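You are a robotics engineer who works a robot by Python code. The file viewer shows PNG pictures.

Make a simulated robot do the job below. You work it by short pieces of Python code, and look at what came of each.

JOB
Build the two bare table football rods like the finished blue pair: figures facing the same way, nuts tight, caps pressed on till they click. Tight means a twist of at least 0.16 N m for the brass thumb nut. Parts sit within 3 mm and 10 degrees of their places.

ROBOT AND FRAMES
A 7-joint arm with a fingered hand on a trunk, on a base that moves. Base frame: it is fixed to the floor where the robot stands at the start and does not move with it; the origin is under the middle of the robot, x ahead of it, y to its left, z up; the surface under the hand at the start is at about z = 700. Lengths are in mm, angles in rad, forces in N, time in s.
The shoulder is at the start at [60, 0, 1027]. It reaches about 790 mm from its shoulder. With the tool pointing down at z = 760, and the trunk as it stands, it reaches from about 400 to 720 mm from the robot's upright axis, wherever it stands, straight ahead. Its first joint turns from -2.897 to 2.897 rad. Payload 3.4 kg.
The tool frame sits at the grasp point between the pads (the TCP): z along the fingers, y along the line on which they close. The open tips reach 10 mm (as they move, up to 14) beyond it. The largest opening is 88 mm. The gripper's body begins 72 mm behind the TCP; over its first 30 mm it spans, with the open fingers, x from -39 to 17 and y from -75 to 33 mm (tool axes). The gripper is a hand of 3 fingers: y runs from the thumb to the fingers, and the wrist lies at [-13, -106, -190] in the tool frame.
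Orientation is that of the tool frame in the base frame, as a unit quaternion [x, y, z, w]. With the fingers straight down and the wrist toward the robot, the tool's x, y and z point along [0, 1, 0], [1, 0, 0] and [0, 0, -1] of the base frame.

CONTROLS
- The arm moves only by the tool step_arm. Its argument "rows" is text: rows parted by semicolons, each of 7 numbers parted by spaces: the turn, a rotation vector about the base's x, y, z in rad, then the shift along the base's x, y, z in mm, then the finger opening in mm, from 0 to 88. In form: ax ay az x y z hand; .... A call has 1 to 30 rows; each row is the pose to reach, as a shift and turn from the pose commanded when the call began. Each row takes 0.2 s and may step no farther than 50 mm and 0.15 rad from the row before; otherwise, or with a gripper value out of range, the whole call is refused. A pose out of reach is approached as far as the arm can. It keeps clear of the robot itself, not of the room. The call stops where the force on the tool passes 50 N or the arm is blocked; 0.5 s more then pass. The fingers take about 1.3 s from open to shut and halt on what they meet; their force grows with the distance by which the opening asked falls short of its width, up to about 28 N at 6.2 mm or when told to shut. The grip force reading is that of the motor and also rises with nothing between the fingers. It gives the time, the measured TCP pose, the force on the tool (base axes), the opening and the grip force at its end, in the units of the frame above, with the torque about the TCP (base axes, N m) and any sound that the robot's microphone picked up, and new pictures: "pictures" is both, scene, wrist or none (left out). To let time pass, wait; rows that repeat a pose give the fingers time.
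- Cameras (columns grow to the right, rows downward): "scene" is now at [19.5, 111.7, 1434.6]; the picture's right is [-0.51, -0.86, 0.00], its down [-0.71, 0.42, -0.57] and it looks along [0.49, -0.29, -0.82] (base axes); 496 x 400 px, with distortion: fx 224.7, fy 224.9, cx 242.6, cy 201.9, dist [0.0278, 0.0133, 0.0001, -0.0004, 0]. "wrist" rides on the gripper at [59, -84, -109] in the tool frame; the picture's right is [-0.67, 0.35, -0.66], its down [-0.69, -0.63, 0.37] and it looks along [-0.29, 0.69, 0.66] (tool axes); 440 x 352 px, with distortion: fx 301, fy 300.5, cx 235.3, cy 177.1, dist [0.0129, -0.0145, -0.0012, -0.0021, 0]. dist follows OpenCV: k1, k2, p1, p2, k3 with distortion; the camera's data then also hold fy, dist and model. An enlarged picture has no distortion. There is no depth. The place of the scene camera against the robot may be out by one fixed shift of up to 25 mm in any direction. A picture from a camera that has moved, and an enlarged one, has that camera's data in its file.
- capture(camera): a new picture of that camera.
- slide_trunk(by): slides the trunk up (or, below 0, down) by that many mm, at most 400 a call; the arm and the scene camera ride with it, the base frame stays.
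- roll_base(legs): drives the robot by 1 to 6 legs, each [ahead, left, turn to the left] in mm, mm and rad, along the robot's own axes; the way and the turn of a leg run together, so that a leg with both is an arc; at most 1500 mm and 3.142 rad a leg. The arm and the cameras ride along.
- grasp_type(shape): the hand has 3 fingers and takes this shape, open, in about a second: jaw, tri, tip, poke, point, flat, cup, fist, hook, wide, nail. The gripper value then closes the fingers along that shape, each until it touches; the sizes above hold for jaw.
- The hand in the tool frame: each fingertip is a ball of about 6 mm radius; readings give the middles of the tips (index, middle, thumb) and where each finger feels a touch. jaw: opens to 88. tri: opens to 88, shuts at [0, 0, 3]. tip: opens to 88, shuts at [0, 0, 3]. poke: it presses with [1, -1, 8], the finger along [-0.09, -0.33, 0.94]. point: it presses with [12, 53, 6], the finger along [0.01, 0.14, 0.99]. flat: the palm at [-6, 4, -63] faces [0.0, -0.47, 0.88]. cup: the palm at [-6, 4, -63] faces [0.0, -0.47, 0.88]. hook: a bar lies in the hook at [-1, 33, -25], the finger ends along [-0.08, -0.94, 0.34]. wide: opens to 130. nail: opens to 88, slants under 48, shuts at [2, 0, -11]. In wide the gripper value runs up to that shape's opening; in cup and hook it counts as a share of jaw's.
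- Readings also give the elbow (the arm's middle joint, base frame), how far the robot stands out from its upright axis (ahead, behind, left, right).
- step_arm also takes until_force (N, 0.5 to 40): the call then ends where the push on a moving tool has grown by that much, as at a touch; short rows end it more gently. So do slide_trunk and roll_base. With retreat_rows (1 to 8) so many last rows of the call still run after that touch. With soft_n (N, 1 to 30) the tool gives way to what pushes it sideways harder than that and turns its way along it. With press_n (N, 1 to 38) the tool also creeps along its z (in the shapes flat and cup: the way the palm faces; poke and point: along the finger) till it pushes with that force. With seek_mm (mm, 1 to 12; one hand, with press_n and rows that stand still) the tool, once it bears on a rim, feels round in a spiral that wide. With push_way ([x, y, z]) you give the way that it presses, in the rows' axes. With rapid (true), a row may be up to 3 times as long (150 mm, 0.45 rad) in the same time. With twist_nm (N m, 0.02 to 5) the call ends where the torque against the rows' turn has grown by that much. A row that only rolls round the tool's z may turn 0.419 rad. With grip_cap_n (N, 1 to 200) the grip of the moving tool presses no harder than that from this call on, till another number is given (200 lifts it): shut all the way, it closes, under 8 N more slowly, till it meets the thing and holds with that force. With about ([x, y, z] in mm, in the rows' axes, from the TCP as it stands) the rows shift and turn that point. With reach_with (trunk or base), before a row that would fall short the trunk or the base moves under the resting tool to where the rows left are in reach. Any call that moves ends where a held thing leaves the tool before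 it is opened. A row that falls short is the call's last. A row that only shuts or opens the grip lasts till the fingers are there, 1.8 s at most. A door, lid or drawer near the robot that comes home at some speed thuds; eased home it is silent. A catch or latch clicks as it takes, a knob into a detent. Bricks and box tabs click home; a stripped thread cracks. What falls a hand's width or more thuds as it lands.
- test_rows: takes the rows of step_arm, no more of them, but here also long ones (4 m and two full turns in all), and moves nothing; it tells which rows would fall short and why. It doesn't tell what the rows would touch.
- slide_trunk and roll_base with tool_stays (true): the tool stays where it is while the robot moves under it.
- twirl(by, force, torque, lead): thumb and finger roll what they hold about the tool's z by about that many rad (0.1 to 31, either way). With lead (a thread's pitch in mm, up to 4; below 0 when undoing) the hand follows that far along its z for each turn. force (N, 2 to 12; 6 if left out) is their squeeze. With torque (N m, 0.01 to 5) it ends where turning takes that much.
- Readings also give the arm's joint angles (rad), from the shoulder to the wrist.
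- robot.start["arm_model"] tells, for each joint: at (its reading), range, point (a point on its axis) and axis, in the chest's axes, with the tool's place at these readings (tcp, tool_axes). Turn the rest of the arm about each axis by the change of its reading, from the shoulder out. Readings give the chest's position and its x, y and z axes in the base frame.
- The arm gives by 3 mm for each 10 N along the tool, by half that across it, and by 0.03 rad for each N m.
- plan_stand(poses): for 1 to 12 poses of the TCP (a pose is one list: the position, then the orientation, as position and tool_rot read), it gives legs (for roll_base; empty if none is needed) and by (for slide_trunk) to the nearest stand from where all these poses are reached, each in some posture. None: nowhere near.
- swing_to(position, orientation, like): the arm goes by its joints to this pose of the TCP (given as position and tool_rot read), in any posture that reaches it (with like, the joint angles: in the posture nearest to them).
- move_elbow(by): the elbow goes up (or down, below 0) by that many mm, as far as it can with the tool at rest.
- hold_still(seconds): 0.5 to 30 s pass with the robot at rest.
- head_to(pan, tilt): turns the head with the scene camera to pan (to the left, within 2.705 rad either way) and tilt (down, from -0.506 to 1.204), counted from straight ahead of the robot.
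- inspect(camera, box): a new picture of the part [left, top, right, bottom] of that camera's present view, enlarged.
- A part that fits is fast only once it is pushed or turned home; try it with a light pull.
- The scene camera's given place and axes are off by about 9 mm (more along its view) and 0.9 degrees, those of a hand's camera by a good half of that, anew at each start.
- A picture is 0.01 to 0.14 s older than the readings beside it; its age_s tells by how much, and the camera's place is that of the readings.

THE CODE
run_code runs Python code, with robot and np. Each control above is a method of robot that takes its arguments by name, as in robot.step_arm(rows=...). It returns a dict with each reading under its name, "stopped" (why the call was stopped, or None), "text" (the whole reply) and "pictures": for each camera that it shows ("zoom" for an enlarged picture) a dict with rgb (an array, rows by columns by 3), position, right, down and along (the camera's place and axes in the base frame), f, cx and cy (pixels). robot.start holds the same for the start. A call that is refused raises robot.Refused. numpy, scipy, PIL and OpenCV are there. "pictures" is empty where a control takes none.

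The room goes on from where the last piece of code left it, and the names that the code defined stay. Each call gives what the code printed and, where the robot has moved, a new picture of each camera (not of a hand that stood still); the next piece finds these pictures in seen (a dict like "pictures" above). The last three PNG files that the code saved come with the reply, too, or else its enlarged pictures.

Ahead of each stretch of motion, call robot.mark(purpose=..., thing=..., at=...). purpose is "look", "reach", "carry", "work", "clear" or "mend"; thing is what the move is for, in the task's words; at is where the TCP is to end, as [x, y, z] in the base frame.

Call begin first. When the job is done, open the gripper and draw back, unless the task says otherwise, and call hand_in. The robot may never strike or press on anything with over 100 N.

Request:
begin()

```text
The code runs in /workdir/runs/start0.
t: 0.0
position: [524.1, 194.2, 946.7]
tool_rot: [0.707, 0.707, -0.001, 0.0]
force: [0.5, 0.0, -0.1]
wrist_torque: [0.03, 0.03, 0.0]
width: 87.5
finger_force: 0.1
shape: jaw
fingertips: [[4.5, 49.1, 2.6], [-9.0, 49.4, 2.8], [-0.1, -49.9, 1.1]]
joint angles: [-0.513, 0.326, -0.056, 1.775, -0.541, 0.513, 0.869]
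elbow: [160.6, 56.4, 1263.3]
trunk travel left (down, up): [-500.0, 90.0]
robot x, y, heading: [0.3, -2.5, -0.004]
stands out: [588.0, 245.0, 271.0, 236.0]
chest position: [0.3, 0.7, 1026.3]
chest axes: [[1.0, 0.0, 0.0003], [0.0, 1.0, -0.0009], [-0.0003, 0.0009, 1.0]]
head pan, tilt: [-0.536, 0.97]
at 0 s; pictures: scene, wrist
```

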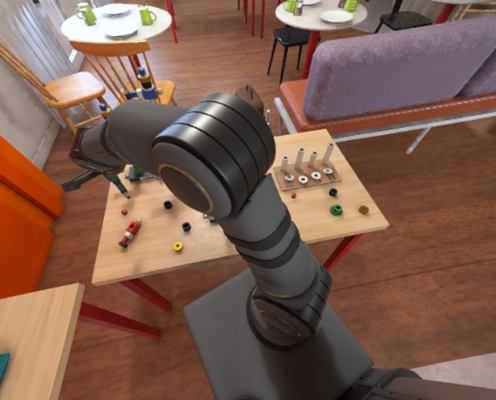

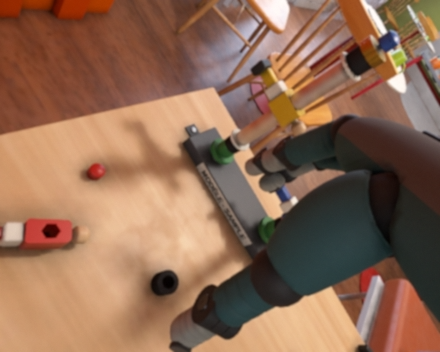

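```python
import json
print({k:(v if k!='pictures' else None) for k,v in robot.start.items()})
for k,v in robot.start['pictures'].items(): print(k,{a:b for a,b in v.items() if a!='rgb'})
from PIL import Image
def save(p,name,s=1):
    im=Image.fromarray(np.asarray(p['rgb'] if isinstance(p,dict) else p).astype(np.uint8))
    if s!=1: im=im.resize((int(im.width*s),int(im.height*s)),Image.LANCZOS)
    im.save(name)
r=robot.inspect(camera='scene',box=[260,120,400,240]);z1=r['pictures']['zoom'];save(z1,'a.png',1.5)
print({a:b for a,b in z1.items() if a!='rgb'},z1['rgb'].shape)
r=robot.inspect(camera='scene',box=[90,160,240,280]);z2=r['pictures']['zoom'];save(z2,'b.png',1.5)
r=robot.inspect(camera='scene',box=[70,50,220,190]);z3=r['pictures']['zoom'];save(z3,'c.png',1.5)
```

```text
{'stopped': None, 'text': 't: 0.0\nposition: [524.1, 194.2, 946.7]\ntool_rot: [0.707, 0.707, -0.001, 0.0]\nforce: [0.5, 0.0, -0.1]\nwrist_torque: [0.03, 0.03, 0.0]\nwidth: 87.5\nfinger_force: 0.1\nshape: jaw\nfingertips: [[4.5, 49.1, 2.6], [-9.0, 49.4, 2.8], [-0.1, -49.9, 1.1]]\njoint angles: [-0.513, 0.326, -0.056, 1.775, -0.541, 0.513, 0.869]\nelbow: [160.6, 56.4, 1263.3]\ntrunk travel left (down, up): [-500.0, 90.0]\nrobot x, y, heading: [0.3, -2.5, -0.004]\nstands out: [588.0, 245.0, 271.0, 236.0]\nchest position: [0.3, 0.7, 1026.3]\nchest axes: [[1.0, 0.0, 0.0003], [0.0, 1.0, -0.0009], [-0.0003, 0.0009, 1.0]]\nhead pan, tilt: [-0.536, 0.97]', 't': 0.0, 'position': [524.1, 194.2, 946.7], 'tool_rot': [0.707, 0.707, -0.001, 0.0], 'force': [0.5, 0.0, -0.1], 'wrist_torque': [0.03, 0.03, 0.0], 'width': 87.5, 'finger_force': 0.1, 'shape': 'jaw', 'fingertips': [[4.5, 49.1, 2.6], [-9.0, 49.4, 2.8], [-0.1, -49.9, 1.1]], 'joint angles': [-0.513, 0.326, -0.056, 1.775, -0.541, 0.513, 0.869], 'elbow': [160.6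, 56.4, 1263.3], 'trunk travel left (down, up)': [-500.0, 90.0], 'robot x, y, heading': [0.3, -2.5, -0.004], 'stands out': [588.0, 245.0, 271.0, 236.0], 'chest position': [0.3, 0.7, 1026.3], 'chest axes': [[1.0, 0.0, 0.0003], [0.0, 1.0, -0.0009], [-0.0003, 0.0009, 1.0]], 'head pan, tilt': [-0.536, 0.97], 'pictures': None, 'arm_model': {'at': [-0.51382, 0.32585, -0.05585, 1.77483, -0.54105, 0.51348, 0.86987], 'range': [[-2.86234, 2.86234], [-1.46608, 2.05949], [-2.56563, 2.56563], [0.03491, 2.56563], [-2.86234, 2.86234], [-2.00713, 2.00713], [-3.00197, 3.00197]], 'point': [[60.2, -0.7, -153.2], [60.3, -0.9, 0.3], [82.1, 11.4, 74.4], [162.1, 54.2, 236.1], [254.6, 99.7, 215.5], [418.7, 179.1, 108.8], [460.8, 179.2, 52.9]], 'axis': [[-0.0003, 0.0009, -1.0], [-0.4915, 0.8709, 0.0009], [0.2791, 0.1566, 0.9474], [-0.4446, 0.8956, -0.017], [0.7769, 0.3761, -0.5049], [-0.6107, 0.6452, -0.4591], [0.6015, 0.0009, -0.7989]], 'slides': [False, False, False, False, False, False, False], 'tcp': [524.5, 192.0, -81.0], 'tool_axes': [[-0.0003, 1.0, 0.0009], [1.0, 0.0003, -0.0004], [-0.0004, 0.0009, -1.0]]}}
scene {'position': array([  19.5,  111.7, 1434.6]), 'right': array([-5.110e-01, -8.596e-01,  6.000e-04]), 'down': array([-0.7088,  0.4209, -0.566 ]), 'along': array([ 0.4863, -0.2896, -0.8244]), 'f': 224.7, 'cx': 242.6, 'cy': 201.9, 'fy': 224.9, 'dist': array([ 0.0278,  0.0133,  0.0001, -0.0004,  0.    ]), 'model': 'radial', 'age_s': 0.046}
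wrist {'position': array([ 438.2,  253.1, 1054. ]), 'right': array([ 0.3489, -0.6697,  0.6556]), 'down': array([-0.6288, -0.686 , -0.3661]), 'along': array([ 0.6949, -0.2845, -0.6604]), 'f': 301.0, 'cx': 235.3, 'cy': 177.1, 'fy': 300.5, 'dist': array([ 0.0129, -0.0145, -0.0012, -0.0021,  0.    ]), 'model': 'radial', 'age_s': 0.045}
{'position': array([  19.5,  111.7, 1434.6]), 'right': array([-5.110e-01, -8.596e-01,  6.000e-04]), 'down': array([-0.7088,  0.4209, -0.566 ]), 'along': array([ 0.4863, -0.2896, -0.8244]), 'f': 741.1, 'cx': -36.3, 'cy': 268.7, 'age_s': 0.046} (394, 496, 3)
at 0 s; pictures: a.png, b.png, c.png
```

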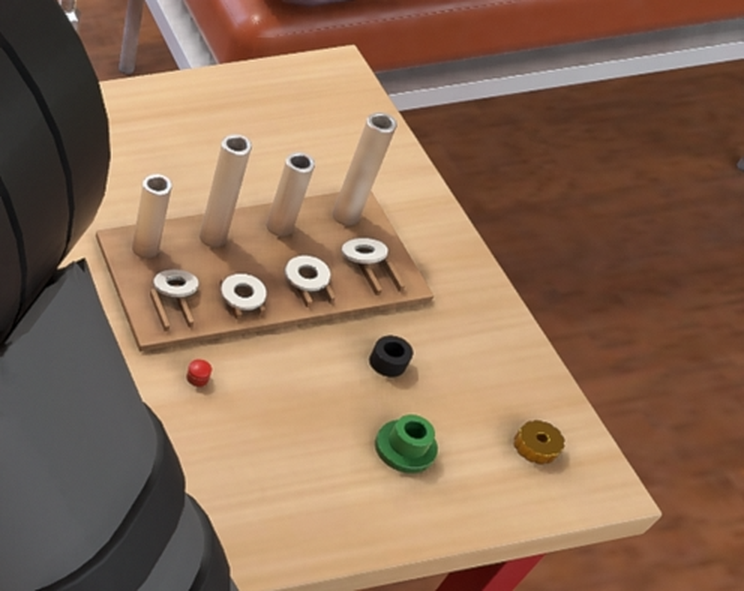

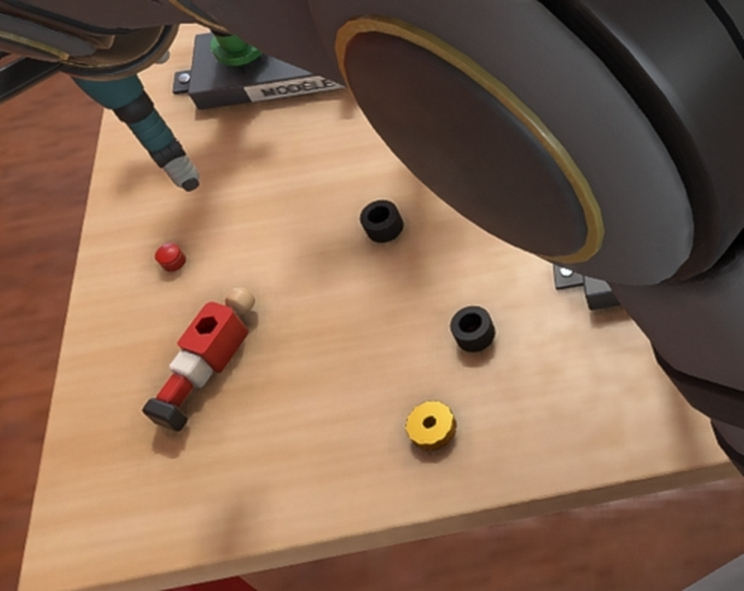

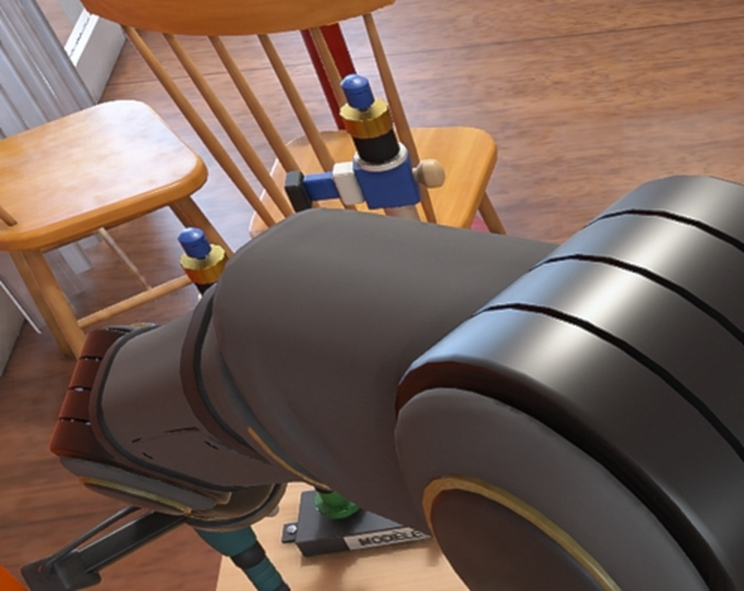

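```python
r=robot.inspect(camera='wrist',box=[170,0,440,216]);w1=r['pictures']['zoom'];save(w1,'a.png',2)
save(robot.start['pictures']['scene'],'b.png',2.5)
r=robot.inspect(camera='scene',box=[225,70,305,150]);z3=r['pictures']['zoom'];save(z3,'c.png',1.5)
```

```text
at 0 s; pictures: a.png, b.png, c.png
```

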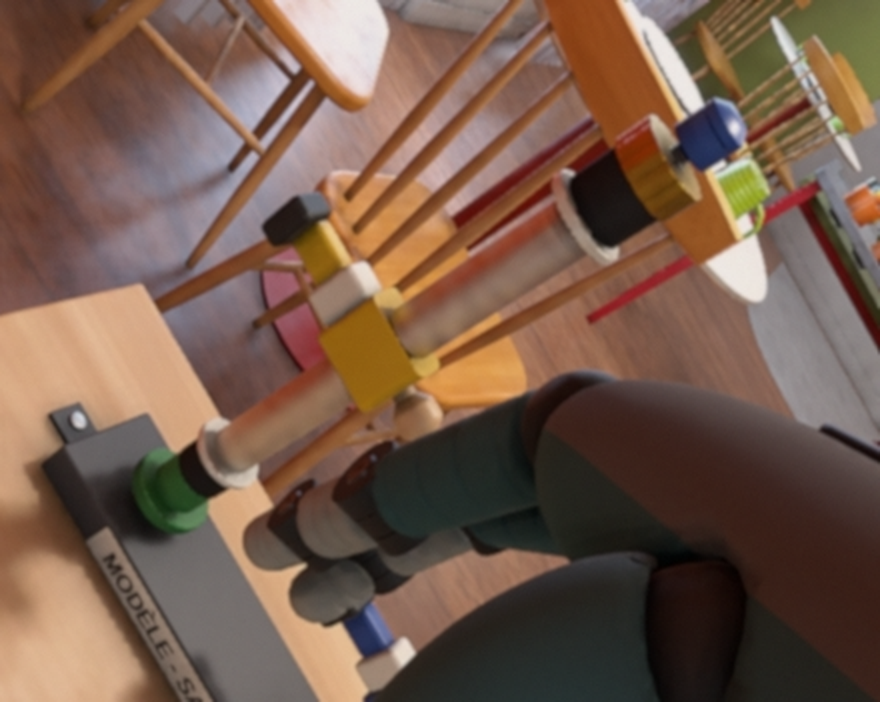

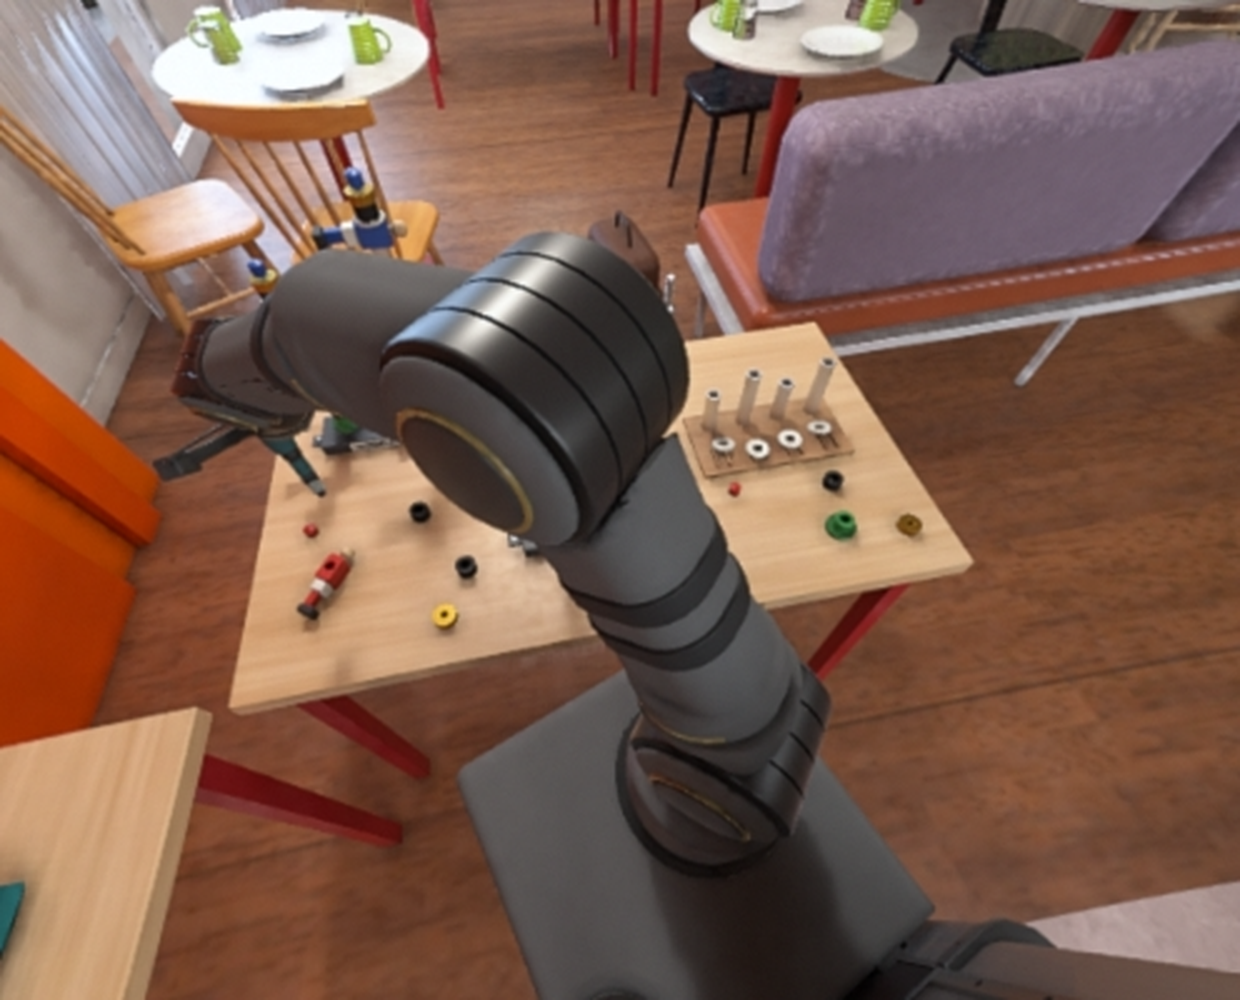

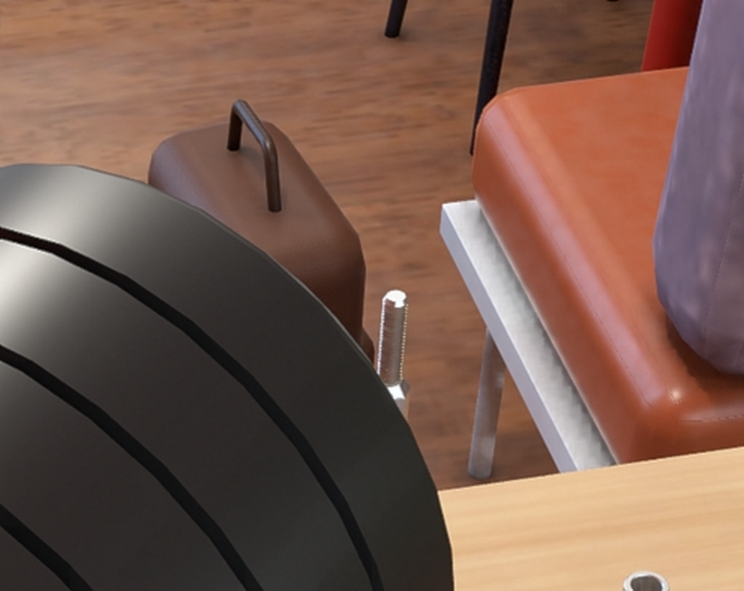

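```python
import cv2
from scipy.spatial.transform import Rotation as Rot
np.set_printoptions(precision=1,suppress=True,linewidth=150)
def ray(p,u,v):
    f=p['f'];fy=p.get('fy',f)
    if 'dist' in p and p['dist'] is not None:
        K=np.array([[f,0,p['cx']],[0,fy,p['cy']],[0,0,1.]])
        x,y=cv2.undistortPoints(np.array([[[u,v]]],float),K,np.array(p['dist'],float))[0,0]
    else: x,y=(u-p['cx'])/f,(v-p['cy'])/fy
    d=x*np.array(p['right'])+y*np.array(p['down'])+np.array(p['along'])
    return np.array(p['position'],float),d/np.linalg.norm(d)
def onz(p,u,v,z):
    o,d=ray(p,u,v);return o+d*(z-o[2])/d[2]
def proj(p,X):
    X=np.atleast_2d(np.array(X,float))-np.array(p['position'])
    x=X@np.array(p['right']);y=X@np.array(p['down']);z=X@np.array(p['along'])
    x=x/z;y=y/z
    if 'dist' in p and p['dist'] is not None:
        k1,k2,p1,p2,k3=p['dist'];r2=x*x+y*y;c=1+k1*r2+k2*r2*r2+k3*r2**3
        x,y=x*c+2*p1*x*y+p2*(r2+2*x*x),y*c+p1*(r2+2*y*y)+2*p2*x*y
    return np.squeeze(np.stack([p['f']*x+p['cx'],p.get('fy',p['f'])*y+p['cy']],-1))
def tri(rays):
    A=np.zeros((3,3));b=np.zeros(3)
    for o,d in rays:
        M=np.eye(3)-np.outer(d,d);A+=M;b+=M@o
    X=np.linalg.solve(A,b)
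    return X,[float(np.linalg.norm(np.cross(X-o,d))) for o,d in rays]
S0=robot.start['pictures']['scene'];W0=robot.start['pictures']['wrist']
for n,(u,v) in dict(c1=(232,708),c2=(970,562),c3=(815,323),fig=(330,580),cap=(311,530),b1=(420,513),b2=(466,568),nut=(445,616),base=(515,542),model=(345,428),cap2=(735,490),b3=(833,482),green=(841,527),nut2=(909,525),oth=(205,710)).items():
    print(n,onz(S0,u/2.5,v/2.5,700))
print(tri([ray(S0,258/2.5,263/2.5),ray(w1,712/2,132/2)]))
print(tri([ray(S0,311/2.5,530/2.5),ray(W0,96,171)]))
print(tri([ray(S0,420/2.5,511/2.5),ray(W0,165,283)]))
print(ray(S0,671/2.5,276/2.5),[onz(S0,671/2.5,276/2.5,z) for z in (900,950,1000,1050)])
print([onz(S0,355/2.5,175/2.5,z) for z in (900,950,1000,1050)])
```

```text
c1 [427.2 413.5 700. ]
c2 [  93.5 -552.4  700. ]
c3 [ 620.3 -736.2  700. ]
fig [543.3 263.3 700. ]
cap [642.8 264.8 700. ]
b1 [588.4 112.5 700. ]
b2 [461.4  88.6 700. ]
nut [406.3 142.7 700. ]
base [464.8   7.8 700. ]
model [823.3 161.3 700. ]
cap2 [ 371.7 -339.4  700. ]
b3 [ 303.4 -485.7  700. ]
green [ 233.1 -435.2  700. ]
nut2 [ 183.2 -526.6  700. ]
oth [441.8 441.6 700. ]
(array([ 822.6,  150.5, 1003. ]), [2.8387572155253205, 2.8387572155254404])
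(array([641.8, 265.9, 700. ]), [1.3866713720142574, 1.3866713720141648])
(array([586.9, 112.9, 702.7]), [2.8317338136246657, 2.8317338136245906])
(array([  19.5,  111.7, 1434.6]), array([ 0.7, -0.5, -0.5])) [array([ 661.5, -389.7,  900. ]), array([ 601.4, -342.8,  950. ]), array([ 541.4, -295.9, 1000. ]), array([ 481.4, -249. , 1050. ])]
[array([1219. ,  -53.7,  900. ]), array([1106.9,  -38.2,  950. ]), array([ 994.7,  -22.8, 1000. ]), array([ 882.5,   -7.3, 1050. ])]
at 0 s; pictures: none, as the robot has not moved
```

```python
import time
from scipy.spatial.transform import Slerp
from scipy.interpolate import CubicSpline, PchipInterpolator
ST={'r':robot.start}
LOG=[]
def upd(r):
    if 'position' in r and r['position'] is not None: ST['r']=r
    return r
def cur():
    r=ST['r'];return np.array(r['position'],float),Rot.from_quat(r['tool_rot'])
R0=Rot.from_matrix(np.array([[0,1,0],[1,0,0],[0,0,-1.]]).T)
def ori(yaw,tilt=0,pitch=0):
    # yaw deg about base z; tilt deg about tool y so that tool +x rises; pitch about the tool x
    return Rot.from_euler('z',yaw,degrees=True)*R0*Rot.from_euler('x',pitch,degrees=True)*Rot.from_euler('y',tilt,degrees=True)
print(ori(0,30).as_matrix().round(2).tolist())
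def fmt(rows): return '; '.join(' '.join('%.4f'%v for v in r[:3])+' '+' '.join('%.2f'%v for v in r[3:]) for r in rows)
def torows(poses,base=None):
    p0,r0=base if base is not None else cur()
    return [list((R*r0.inv()).as_rotvec())+list(np.array(p)-p0)+[g] for p,R,g in poses]
def path(wps,g0,vmax=42,wmax=0.12,start=None,ease=True):
    p0,r0=start if start is not None else cur()
    P=np.array([p0]+[w[0] for w in wps],float);Rs=Rot.concatenate([r0]+[w[1] for w in wps]);G=[g0]+[w[2] for w in wps]
    c=[0]
    for i in range(1,len(P)):
        c.append(c[-1]+max(np.linalg.norm(P[i]-P[i-1])/vmax,(Rs[i]*Rs[i-1].inv()).magnitude()/wmax,1e-3))
    c=np.array(c);f=PchipInterpolator(c,P);sl=Slerp(c,Rs)
    s=np.linspace(0,c[-1],600);Q=f(s);RR=sl(s)
    d=np.maximum(np.linalg.norm(np.diff(Q,axis=0),axis=1)/vmax,(RR[1:]*RR[:-1].inv()).magnitude()/wmax);L=np.r_[0,np.cumsum(d+1e-9)]
    n=max(1,int(np.ceil(L[-1]+(1.6 if ease else 0))))
    w=np.ones(n)
    if ease and n>=4: w[0]=0.5;w[-1]=0.3;w[-2]=0.7
    elif ease and n>=2: w[-1]=0.5
    t=np.cumsum(w)/w.sum()*L[-1];ss=np.clip(np.interp(t,L,s),0,c[-1])
    return [(f(x),sl(x),float(np.interp(x,c,G))) for x in ss]
def brief(r):
    print('t',r['t'],'pos',r['position'],'F',r.get('force'),'T',r.get('wrist_torque'),'w',r.get('width'),'ff',r.get('finger_force'),'stop',r['stopped'])
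    known=('t:','position','tool_rot','force:','wrist_torque','width','finger_force','shape','fingertips','joint angles','elbow','trunk travel','robot x','stands out','chest','head pan')
    ex=[l for l in r['text'].split('\n') if not l.startswith(known)]
    if ex: print('   ',ex)
GR={'g':88}
def run(poses,quiet=False,**kw):
    base=cur();r=None
    for i in range(0,len(poses),30):
        ch=poses[i:i+30]
        r=upd(robot.step_arm(rows=fmt(torows(ch,base)),**kw));GR['g']=ch[-1][2]
        LOG.append(r)
        if r['stopped']: break
        base=(np.array(ch[-1][0]),ch[-1][1])
    if not quiet: brief(r)
    return r
def go(wps,vmax=42,wmax=0.12,ease=True,**kw): return run(path(wps,GR['g'],vmax,wmax,ease=ease),**kw)
def test(wps):
    r=robot.test_rows(rows=fmt(torows(wps)));print(r['text']);return r
test([([500,150,1120],ori(0),88),([470,60,1180],ori(-15),88),([420,-150,1180],ori(-35),88),([300,-380,1150],ori(-55),88),([240,-430,900],ori(-60,30),88)])
```

```text
[[0.0, 1.0, 0.0], [0.87, 0.0, 0.5], [0.5, 0.0, -0.87]]
every row is in reach
fingertips at the last pose, as now bent (base frame): [[269.0, -471.0, 900.0], [260.0, -478.0, 892.0], [216.0, -388.0, 898.0]]
at 0 s; pictures: scene, wrist
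```

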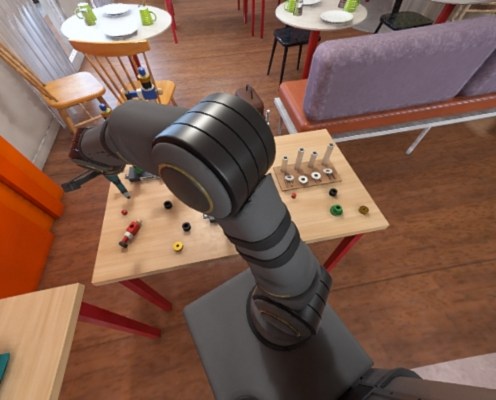

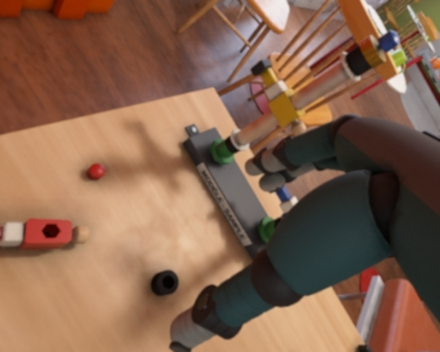

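```python
robot.mark(purpose='reach',thing='green bush (passing high over the rods)',at=[260,-400,1000])
r=go([([505,165,1110],ori(-5),88),([440,60,1185],ori(-15),88)],pictures='both')
print(r['text'])
P1=r['pictures']
```

```text
t 3.3 pos [440.2, 59.2, 1185.2] F [-0.4, -0.2, -0.5] T [0.04, -0.01, -0.02] w 87.6 ff 0.2 stop None
    ["joints allow a turn about the tool's z of: [1.222, -1.92]"]
t: 3.3
position: [440.2, 59.2, 1185.2]
tool_rot: [0.793, 0.61, -0.001, 0.003]
force: [-0.4, -0.2, -0.5]
wrist_torque: [0.04, -0.01, -0.02]
width: 87.6
finger_force: 0.2
shape: jaw
fingertips: [[4.5, 49.1, 2.6], [-9.0, 49.4, 2.8], [-0.1, -49.9, 1.1]]
joint angles: [-0.37, -0.19, -0.091, 1.592, -0.358, 1.185, 0.574]
elbow: [46.8, -8.5, 1288.7]
joints allow a turn about the tool's z of: [1.222, -1.92]
trunk travel left (down, up): [-500.0, 90.0]
robot x, y, heading: [0.3, -2.5, -0.004]
stands out: [502.0, 245.0, 237.0, 236.0]
chest position: [0.1, 0.4, 1026.3]
chest axes: [[1.0, 0.0, 0.0005], [0.0, 1.0, -0.0006], [-0.0005, 0.0006, 1.0]]
head pan, tilt: [-0.536, 0.97]
at 3 s; pictures: scene, wrist
```

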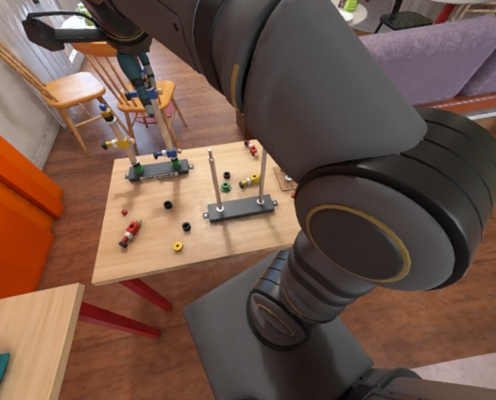

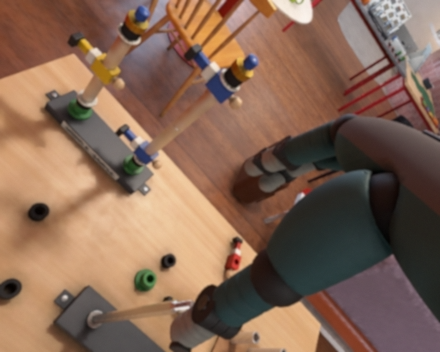

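```python
def zoom(cam,box,name=None,s=1.5):
    r=robot.inspect(camera=cam,box=[int(b) for b in box]);z=r['pictures']['zoom']
    if name: save(z,name,s)
    return z
Z={}
Z['s1a']=zoom('scene',[85,85,205,190],'a.png',2)
Z['s1b']=zoom('scene',[190,130,300,230],'b.png',2)
Z['w1a']=zoom('wrist',[30,0,280,200],'c.png',2.5)
```

```text
at 3 s; pictures: a.png, b.png, c.png
```

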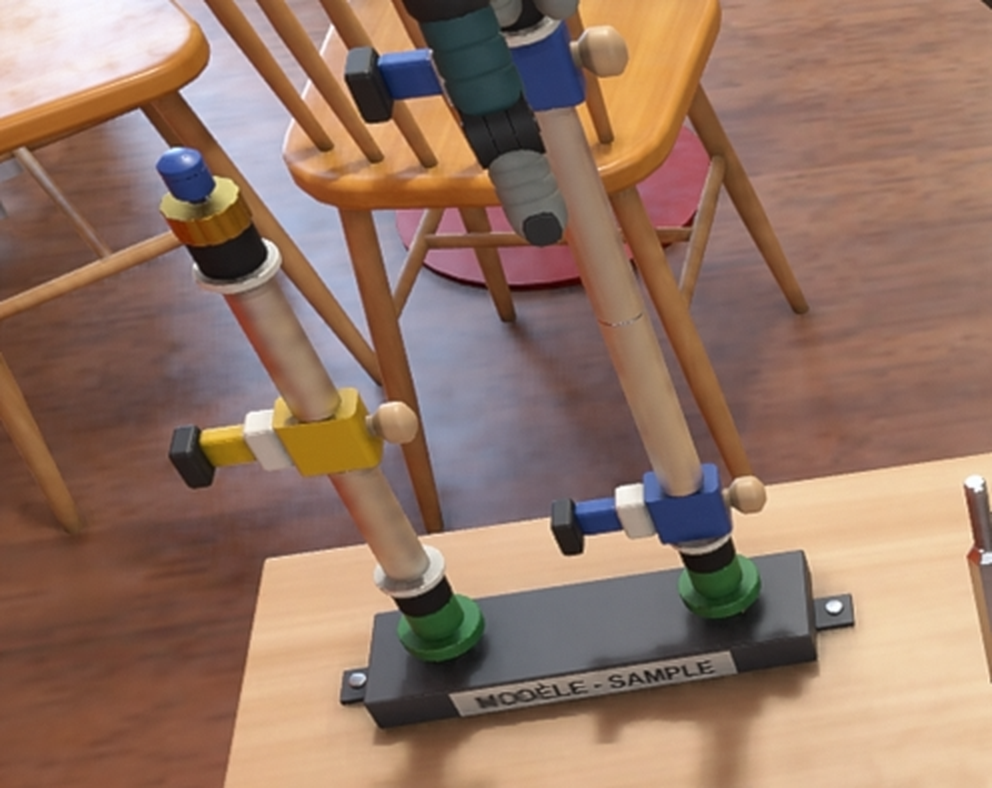

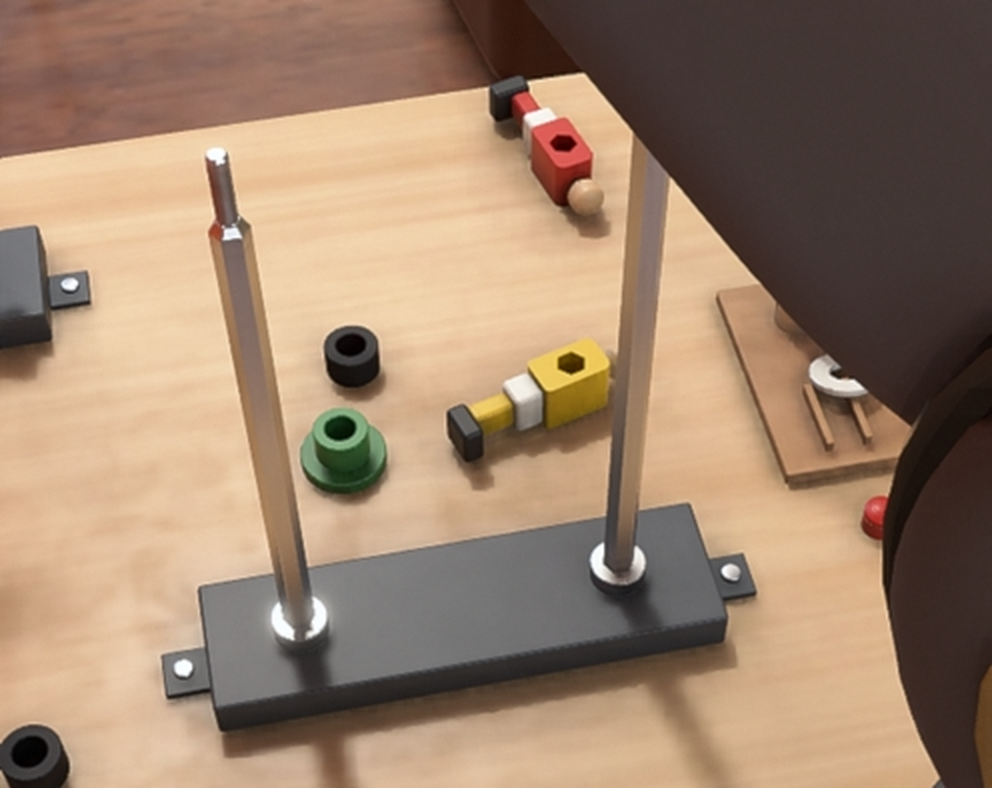

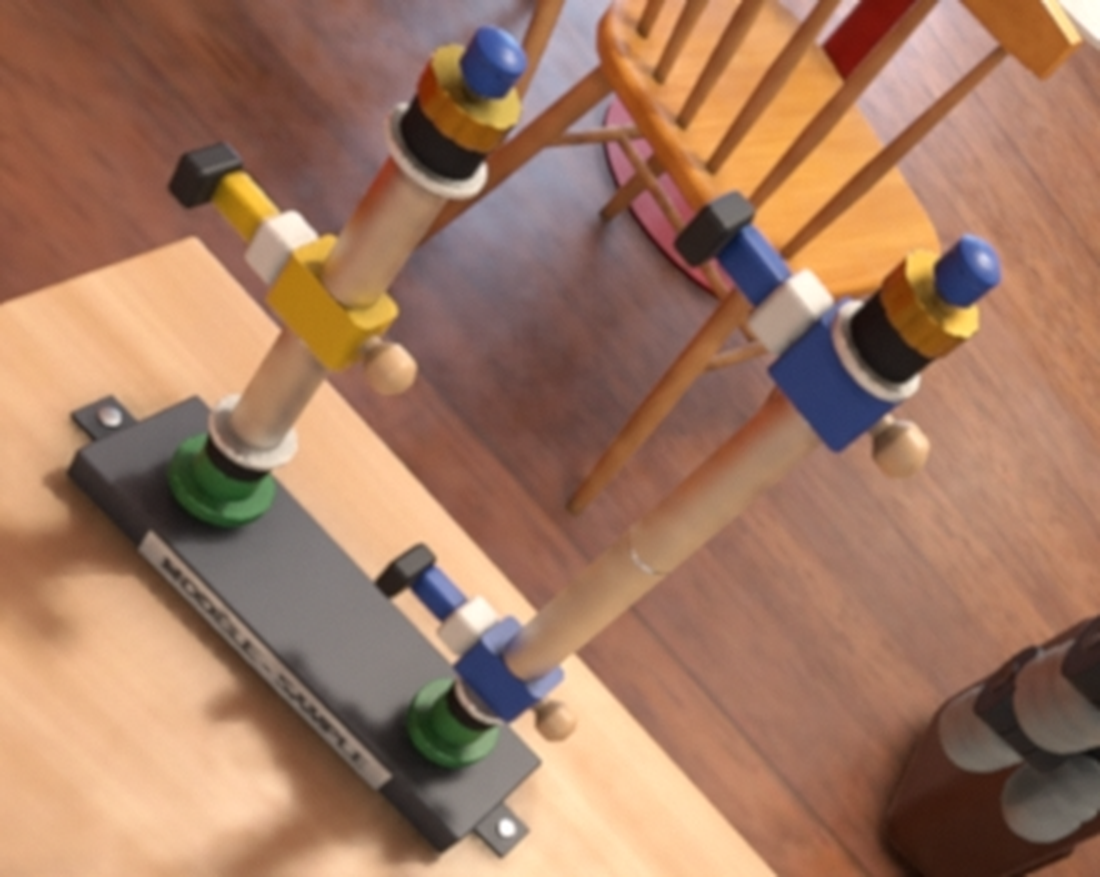

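```python
def sheet(zs,name,cols=3,w=520):
    ims=[Image.fromarray(np.asarray(z['rgb'] if isinstance(z,dict) else z).astype(np.uint8)) for z in zs]
    ims=[i.resize((w,int(i.height*w/i.width)),Image.LANCZOS) for i in ims];h=max(i.height for i in ims)
    rows=(len(ims)+cols-1)//cols;S=Image.new('RGB',(w*min(cols,len(ims)),h*rows))
    for k,i in enumerate(ims): S.paste(i,((k%cols)*w,(k//cols)*h))
    S.save(name)
zs=[zoom('scene',b) for b in ([98,130,142,165],[148,138,192,173],[122,80,166,115],[228,163,272,198],[230,132,274,167],[110,215,154,250])]
sheet(zs,'a.png')
zs2=[zoom('wrist',b) for b in ([60,25,135,85],[178,35,253,95],[105,118,180,178],[198,225,273,285],[115,245,190,305],[50,280,200,350])]
sheet(zs2,'b.png')
```

```text
at 3 s; pictures: a.png, b.png
```

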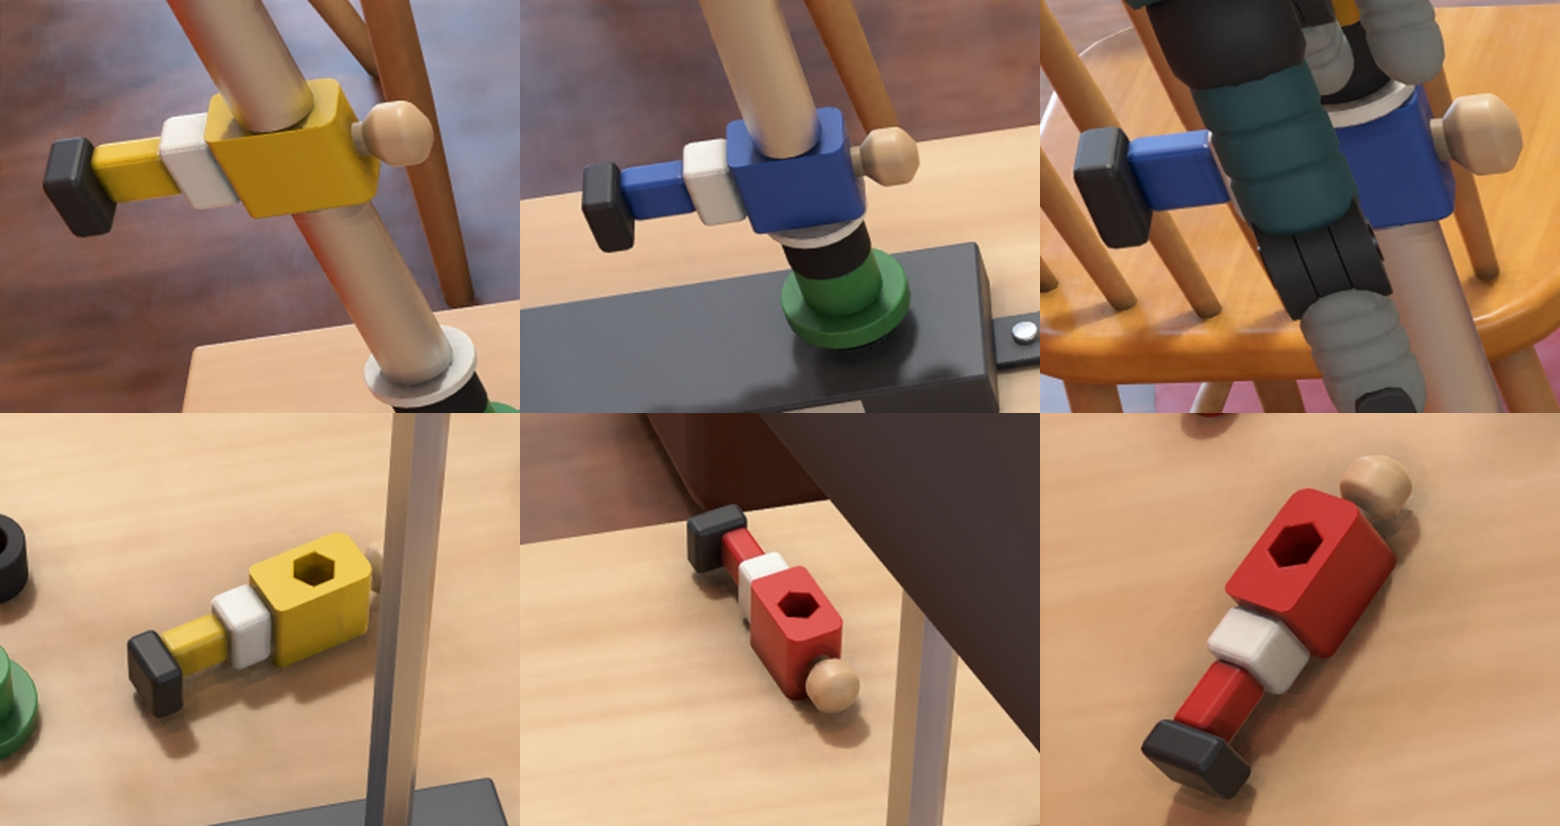

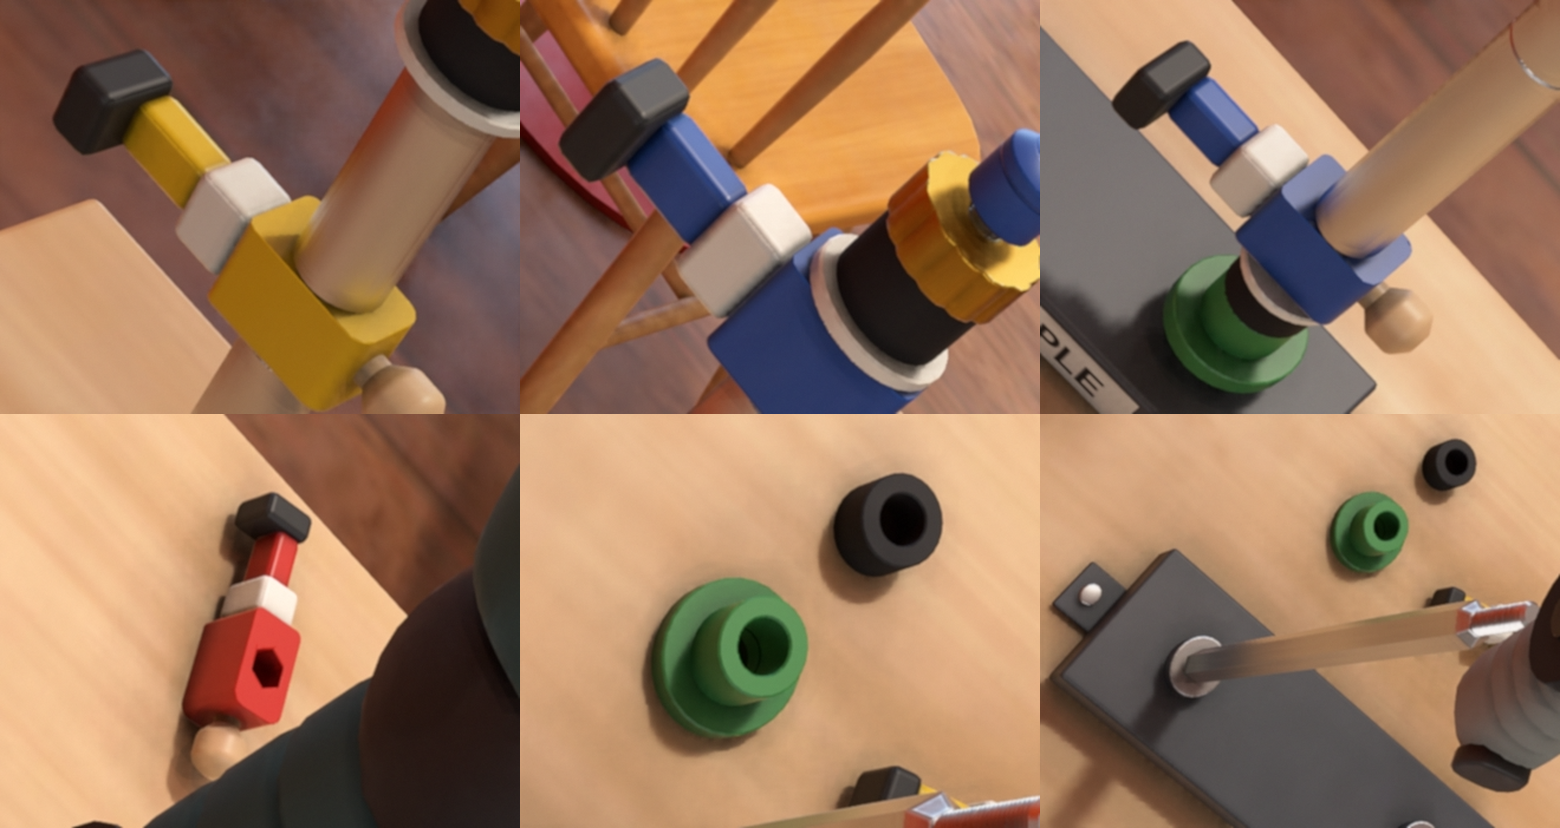

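```python
def mosaic(cam,box=None,sc=5):
    W,H=(496,400) if cam=='scene' else (440,352)
    base=robot.capture(camera=cam)['pictures'][cam]
    if box is None: box=[0,0,W,H]
    box=[max(0,int(box[0])),max(0,int(box[1])),min(W,int(box[2])),min(H,int(box[3]))]
    F=base['f']*sc;cx=(base['cx']-box[0])*sc;cy=(base['cy']-box[1])*sc
    w=int((box[2]-box[0])*sc);h=int((box[3]-box[1])*sc)
    acc=np.zeros((h,w,3),np.float32);wt=np.zeros((h,w),np.float32)
    tw,th=W/sc,H/sc
    nx=max(1,int(np.ceil((box[2]-box[0]-8)/(tw-8))));ny=max(1,int(np.ceil((box[3]-box[1]-8)/(th-8))))
    xs=np.linspace(box[0],box[2]-tw,nx) if nx>1 else [min(max((box[0]+box[2]-tw)/2,0),W-tw)]
    ys=np.linspace(box[1],box[3]-th,ny) if ny>1 else [min(max((box[1]+box[3]-th)/2,0),H-th)]
    for y in ys:
        for x in xs:
            z=zoom(cam,[x,y,x+tw,y+th]);k=F/z['f']
            M=np.array([[k,0,cx-k*z['cx']],[0,k,cy-k*z['cy']]])
            im=np.asarray(z['rgb']).astype(np.float32);hh,ww=im.shape[:2]
            m=np.minimum.outer(np.minimum(np.arange(hh),np.arange(hh)[::-1]),np.minimum(np.arange(ww),np.arange(ww)[::-1])).astype(np.float32).clip(0,20)
            a=cv2.warpAffine(im,M,(w,h),flags=cv2.INTER_CUBIC,borderMode=cv2.BORDER_REPLICATE);b=cv2.warpAffine(m,M,(w,h))
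            acc+=a*b[...,None];wt+=b
    out=dict(rgb=(acc/np.maximum(wt,1e-6)[...,None]).clip(0,255).astype(np.uint8),position=z['position'],right=z['right'],down=z['down'],along=z['along'],f=F,cx=cx,cy=cy,cam=cam,tool=cur(),tips=ST['r']['fingertips'])
    return out
M={}
t0=time.time()
M['s1']=mosaic('scene',[80,70,310,295],6);print(time.time()-t0)
M['w1']=mosaic('wrist',None,4);print(time.time()-t0)
save(M['s1'],'a.png');save(M['w1'],'b.png')
```

```text
11.980819702148438
37.082072734832764
at 3 s; pictures: a.png, b.png
```

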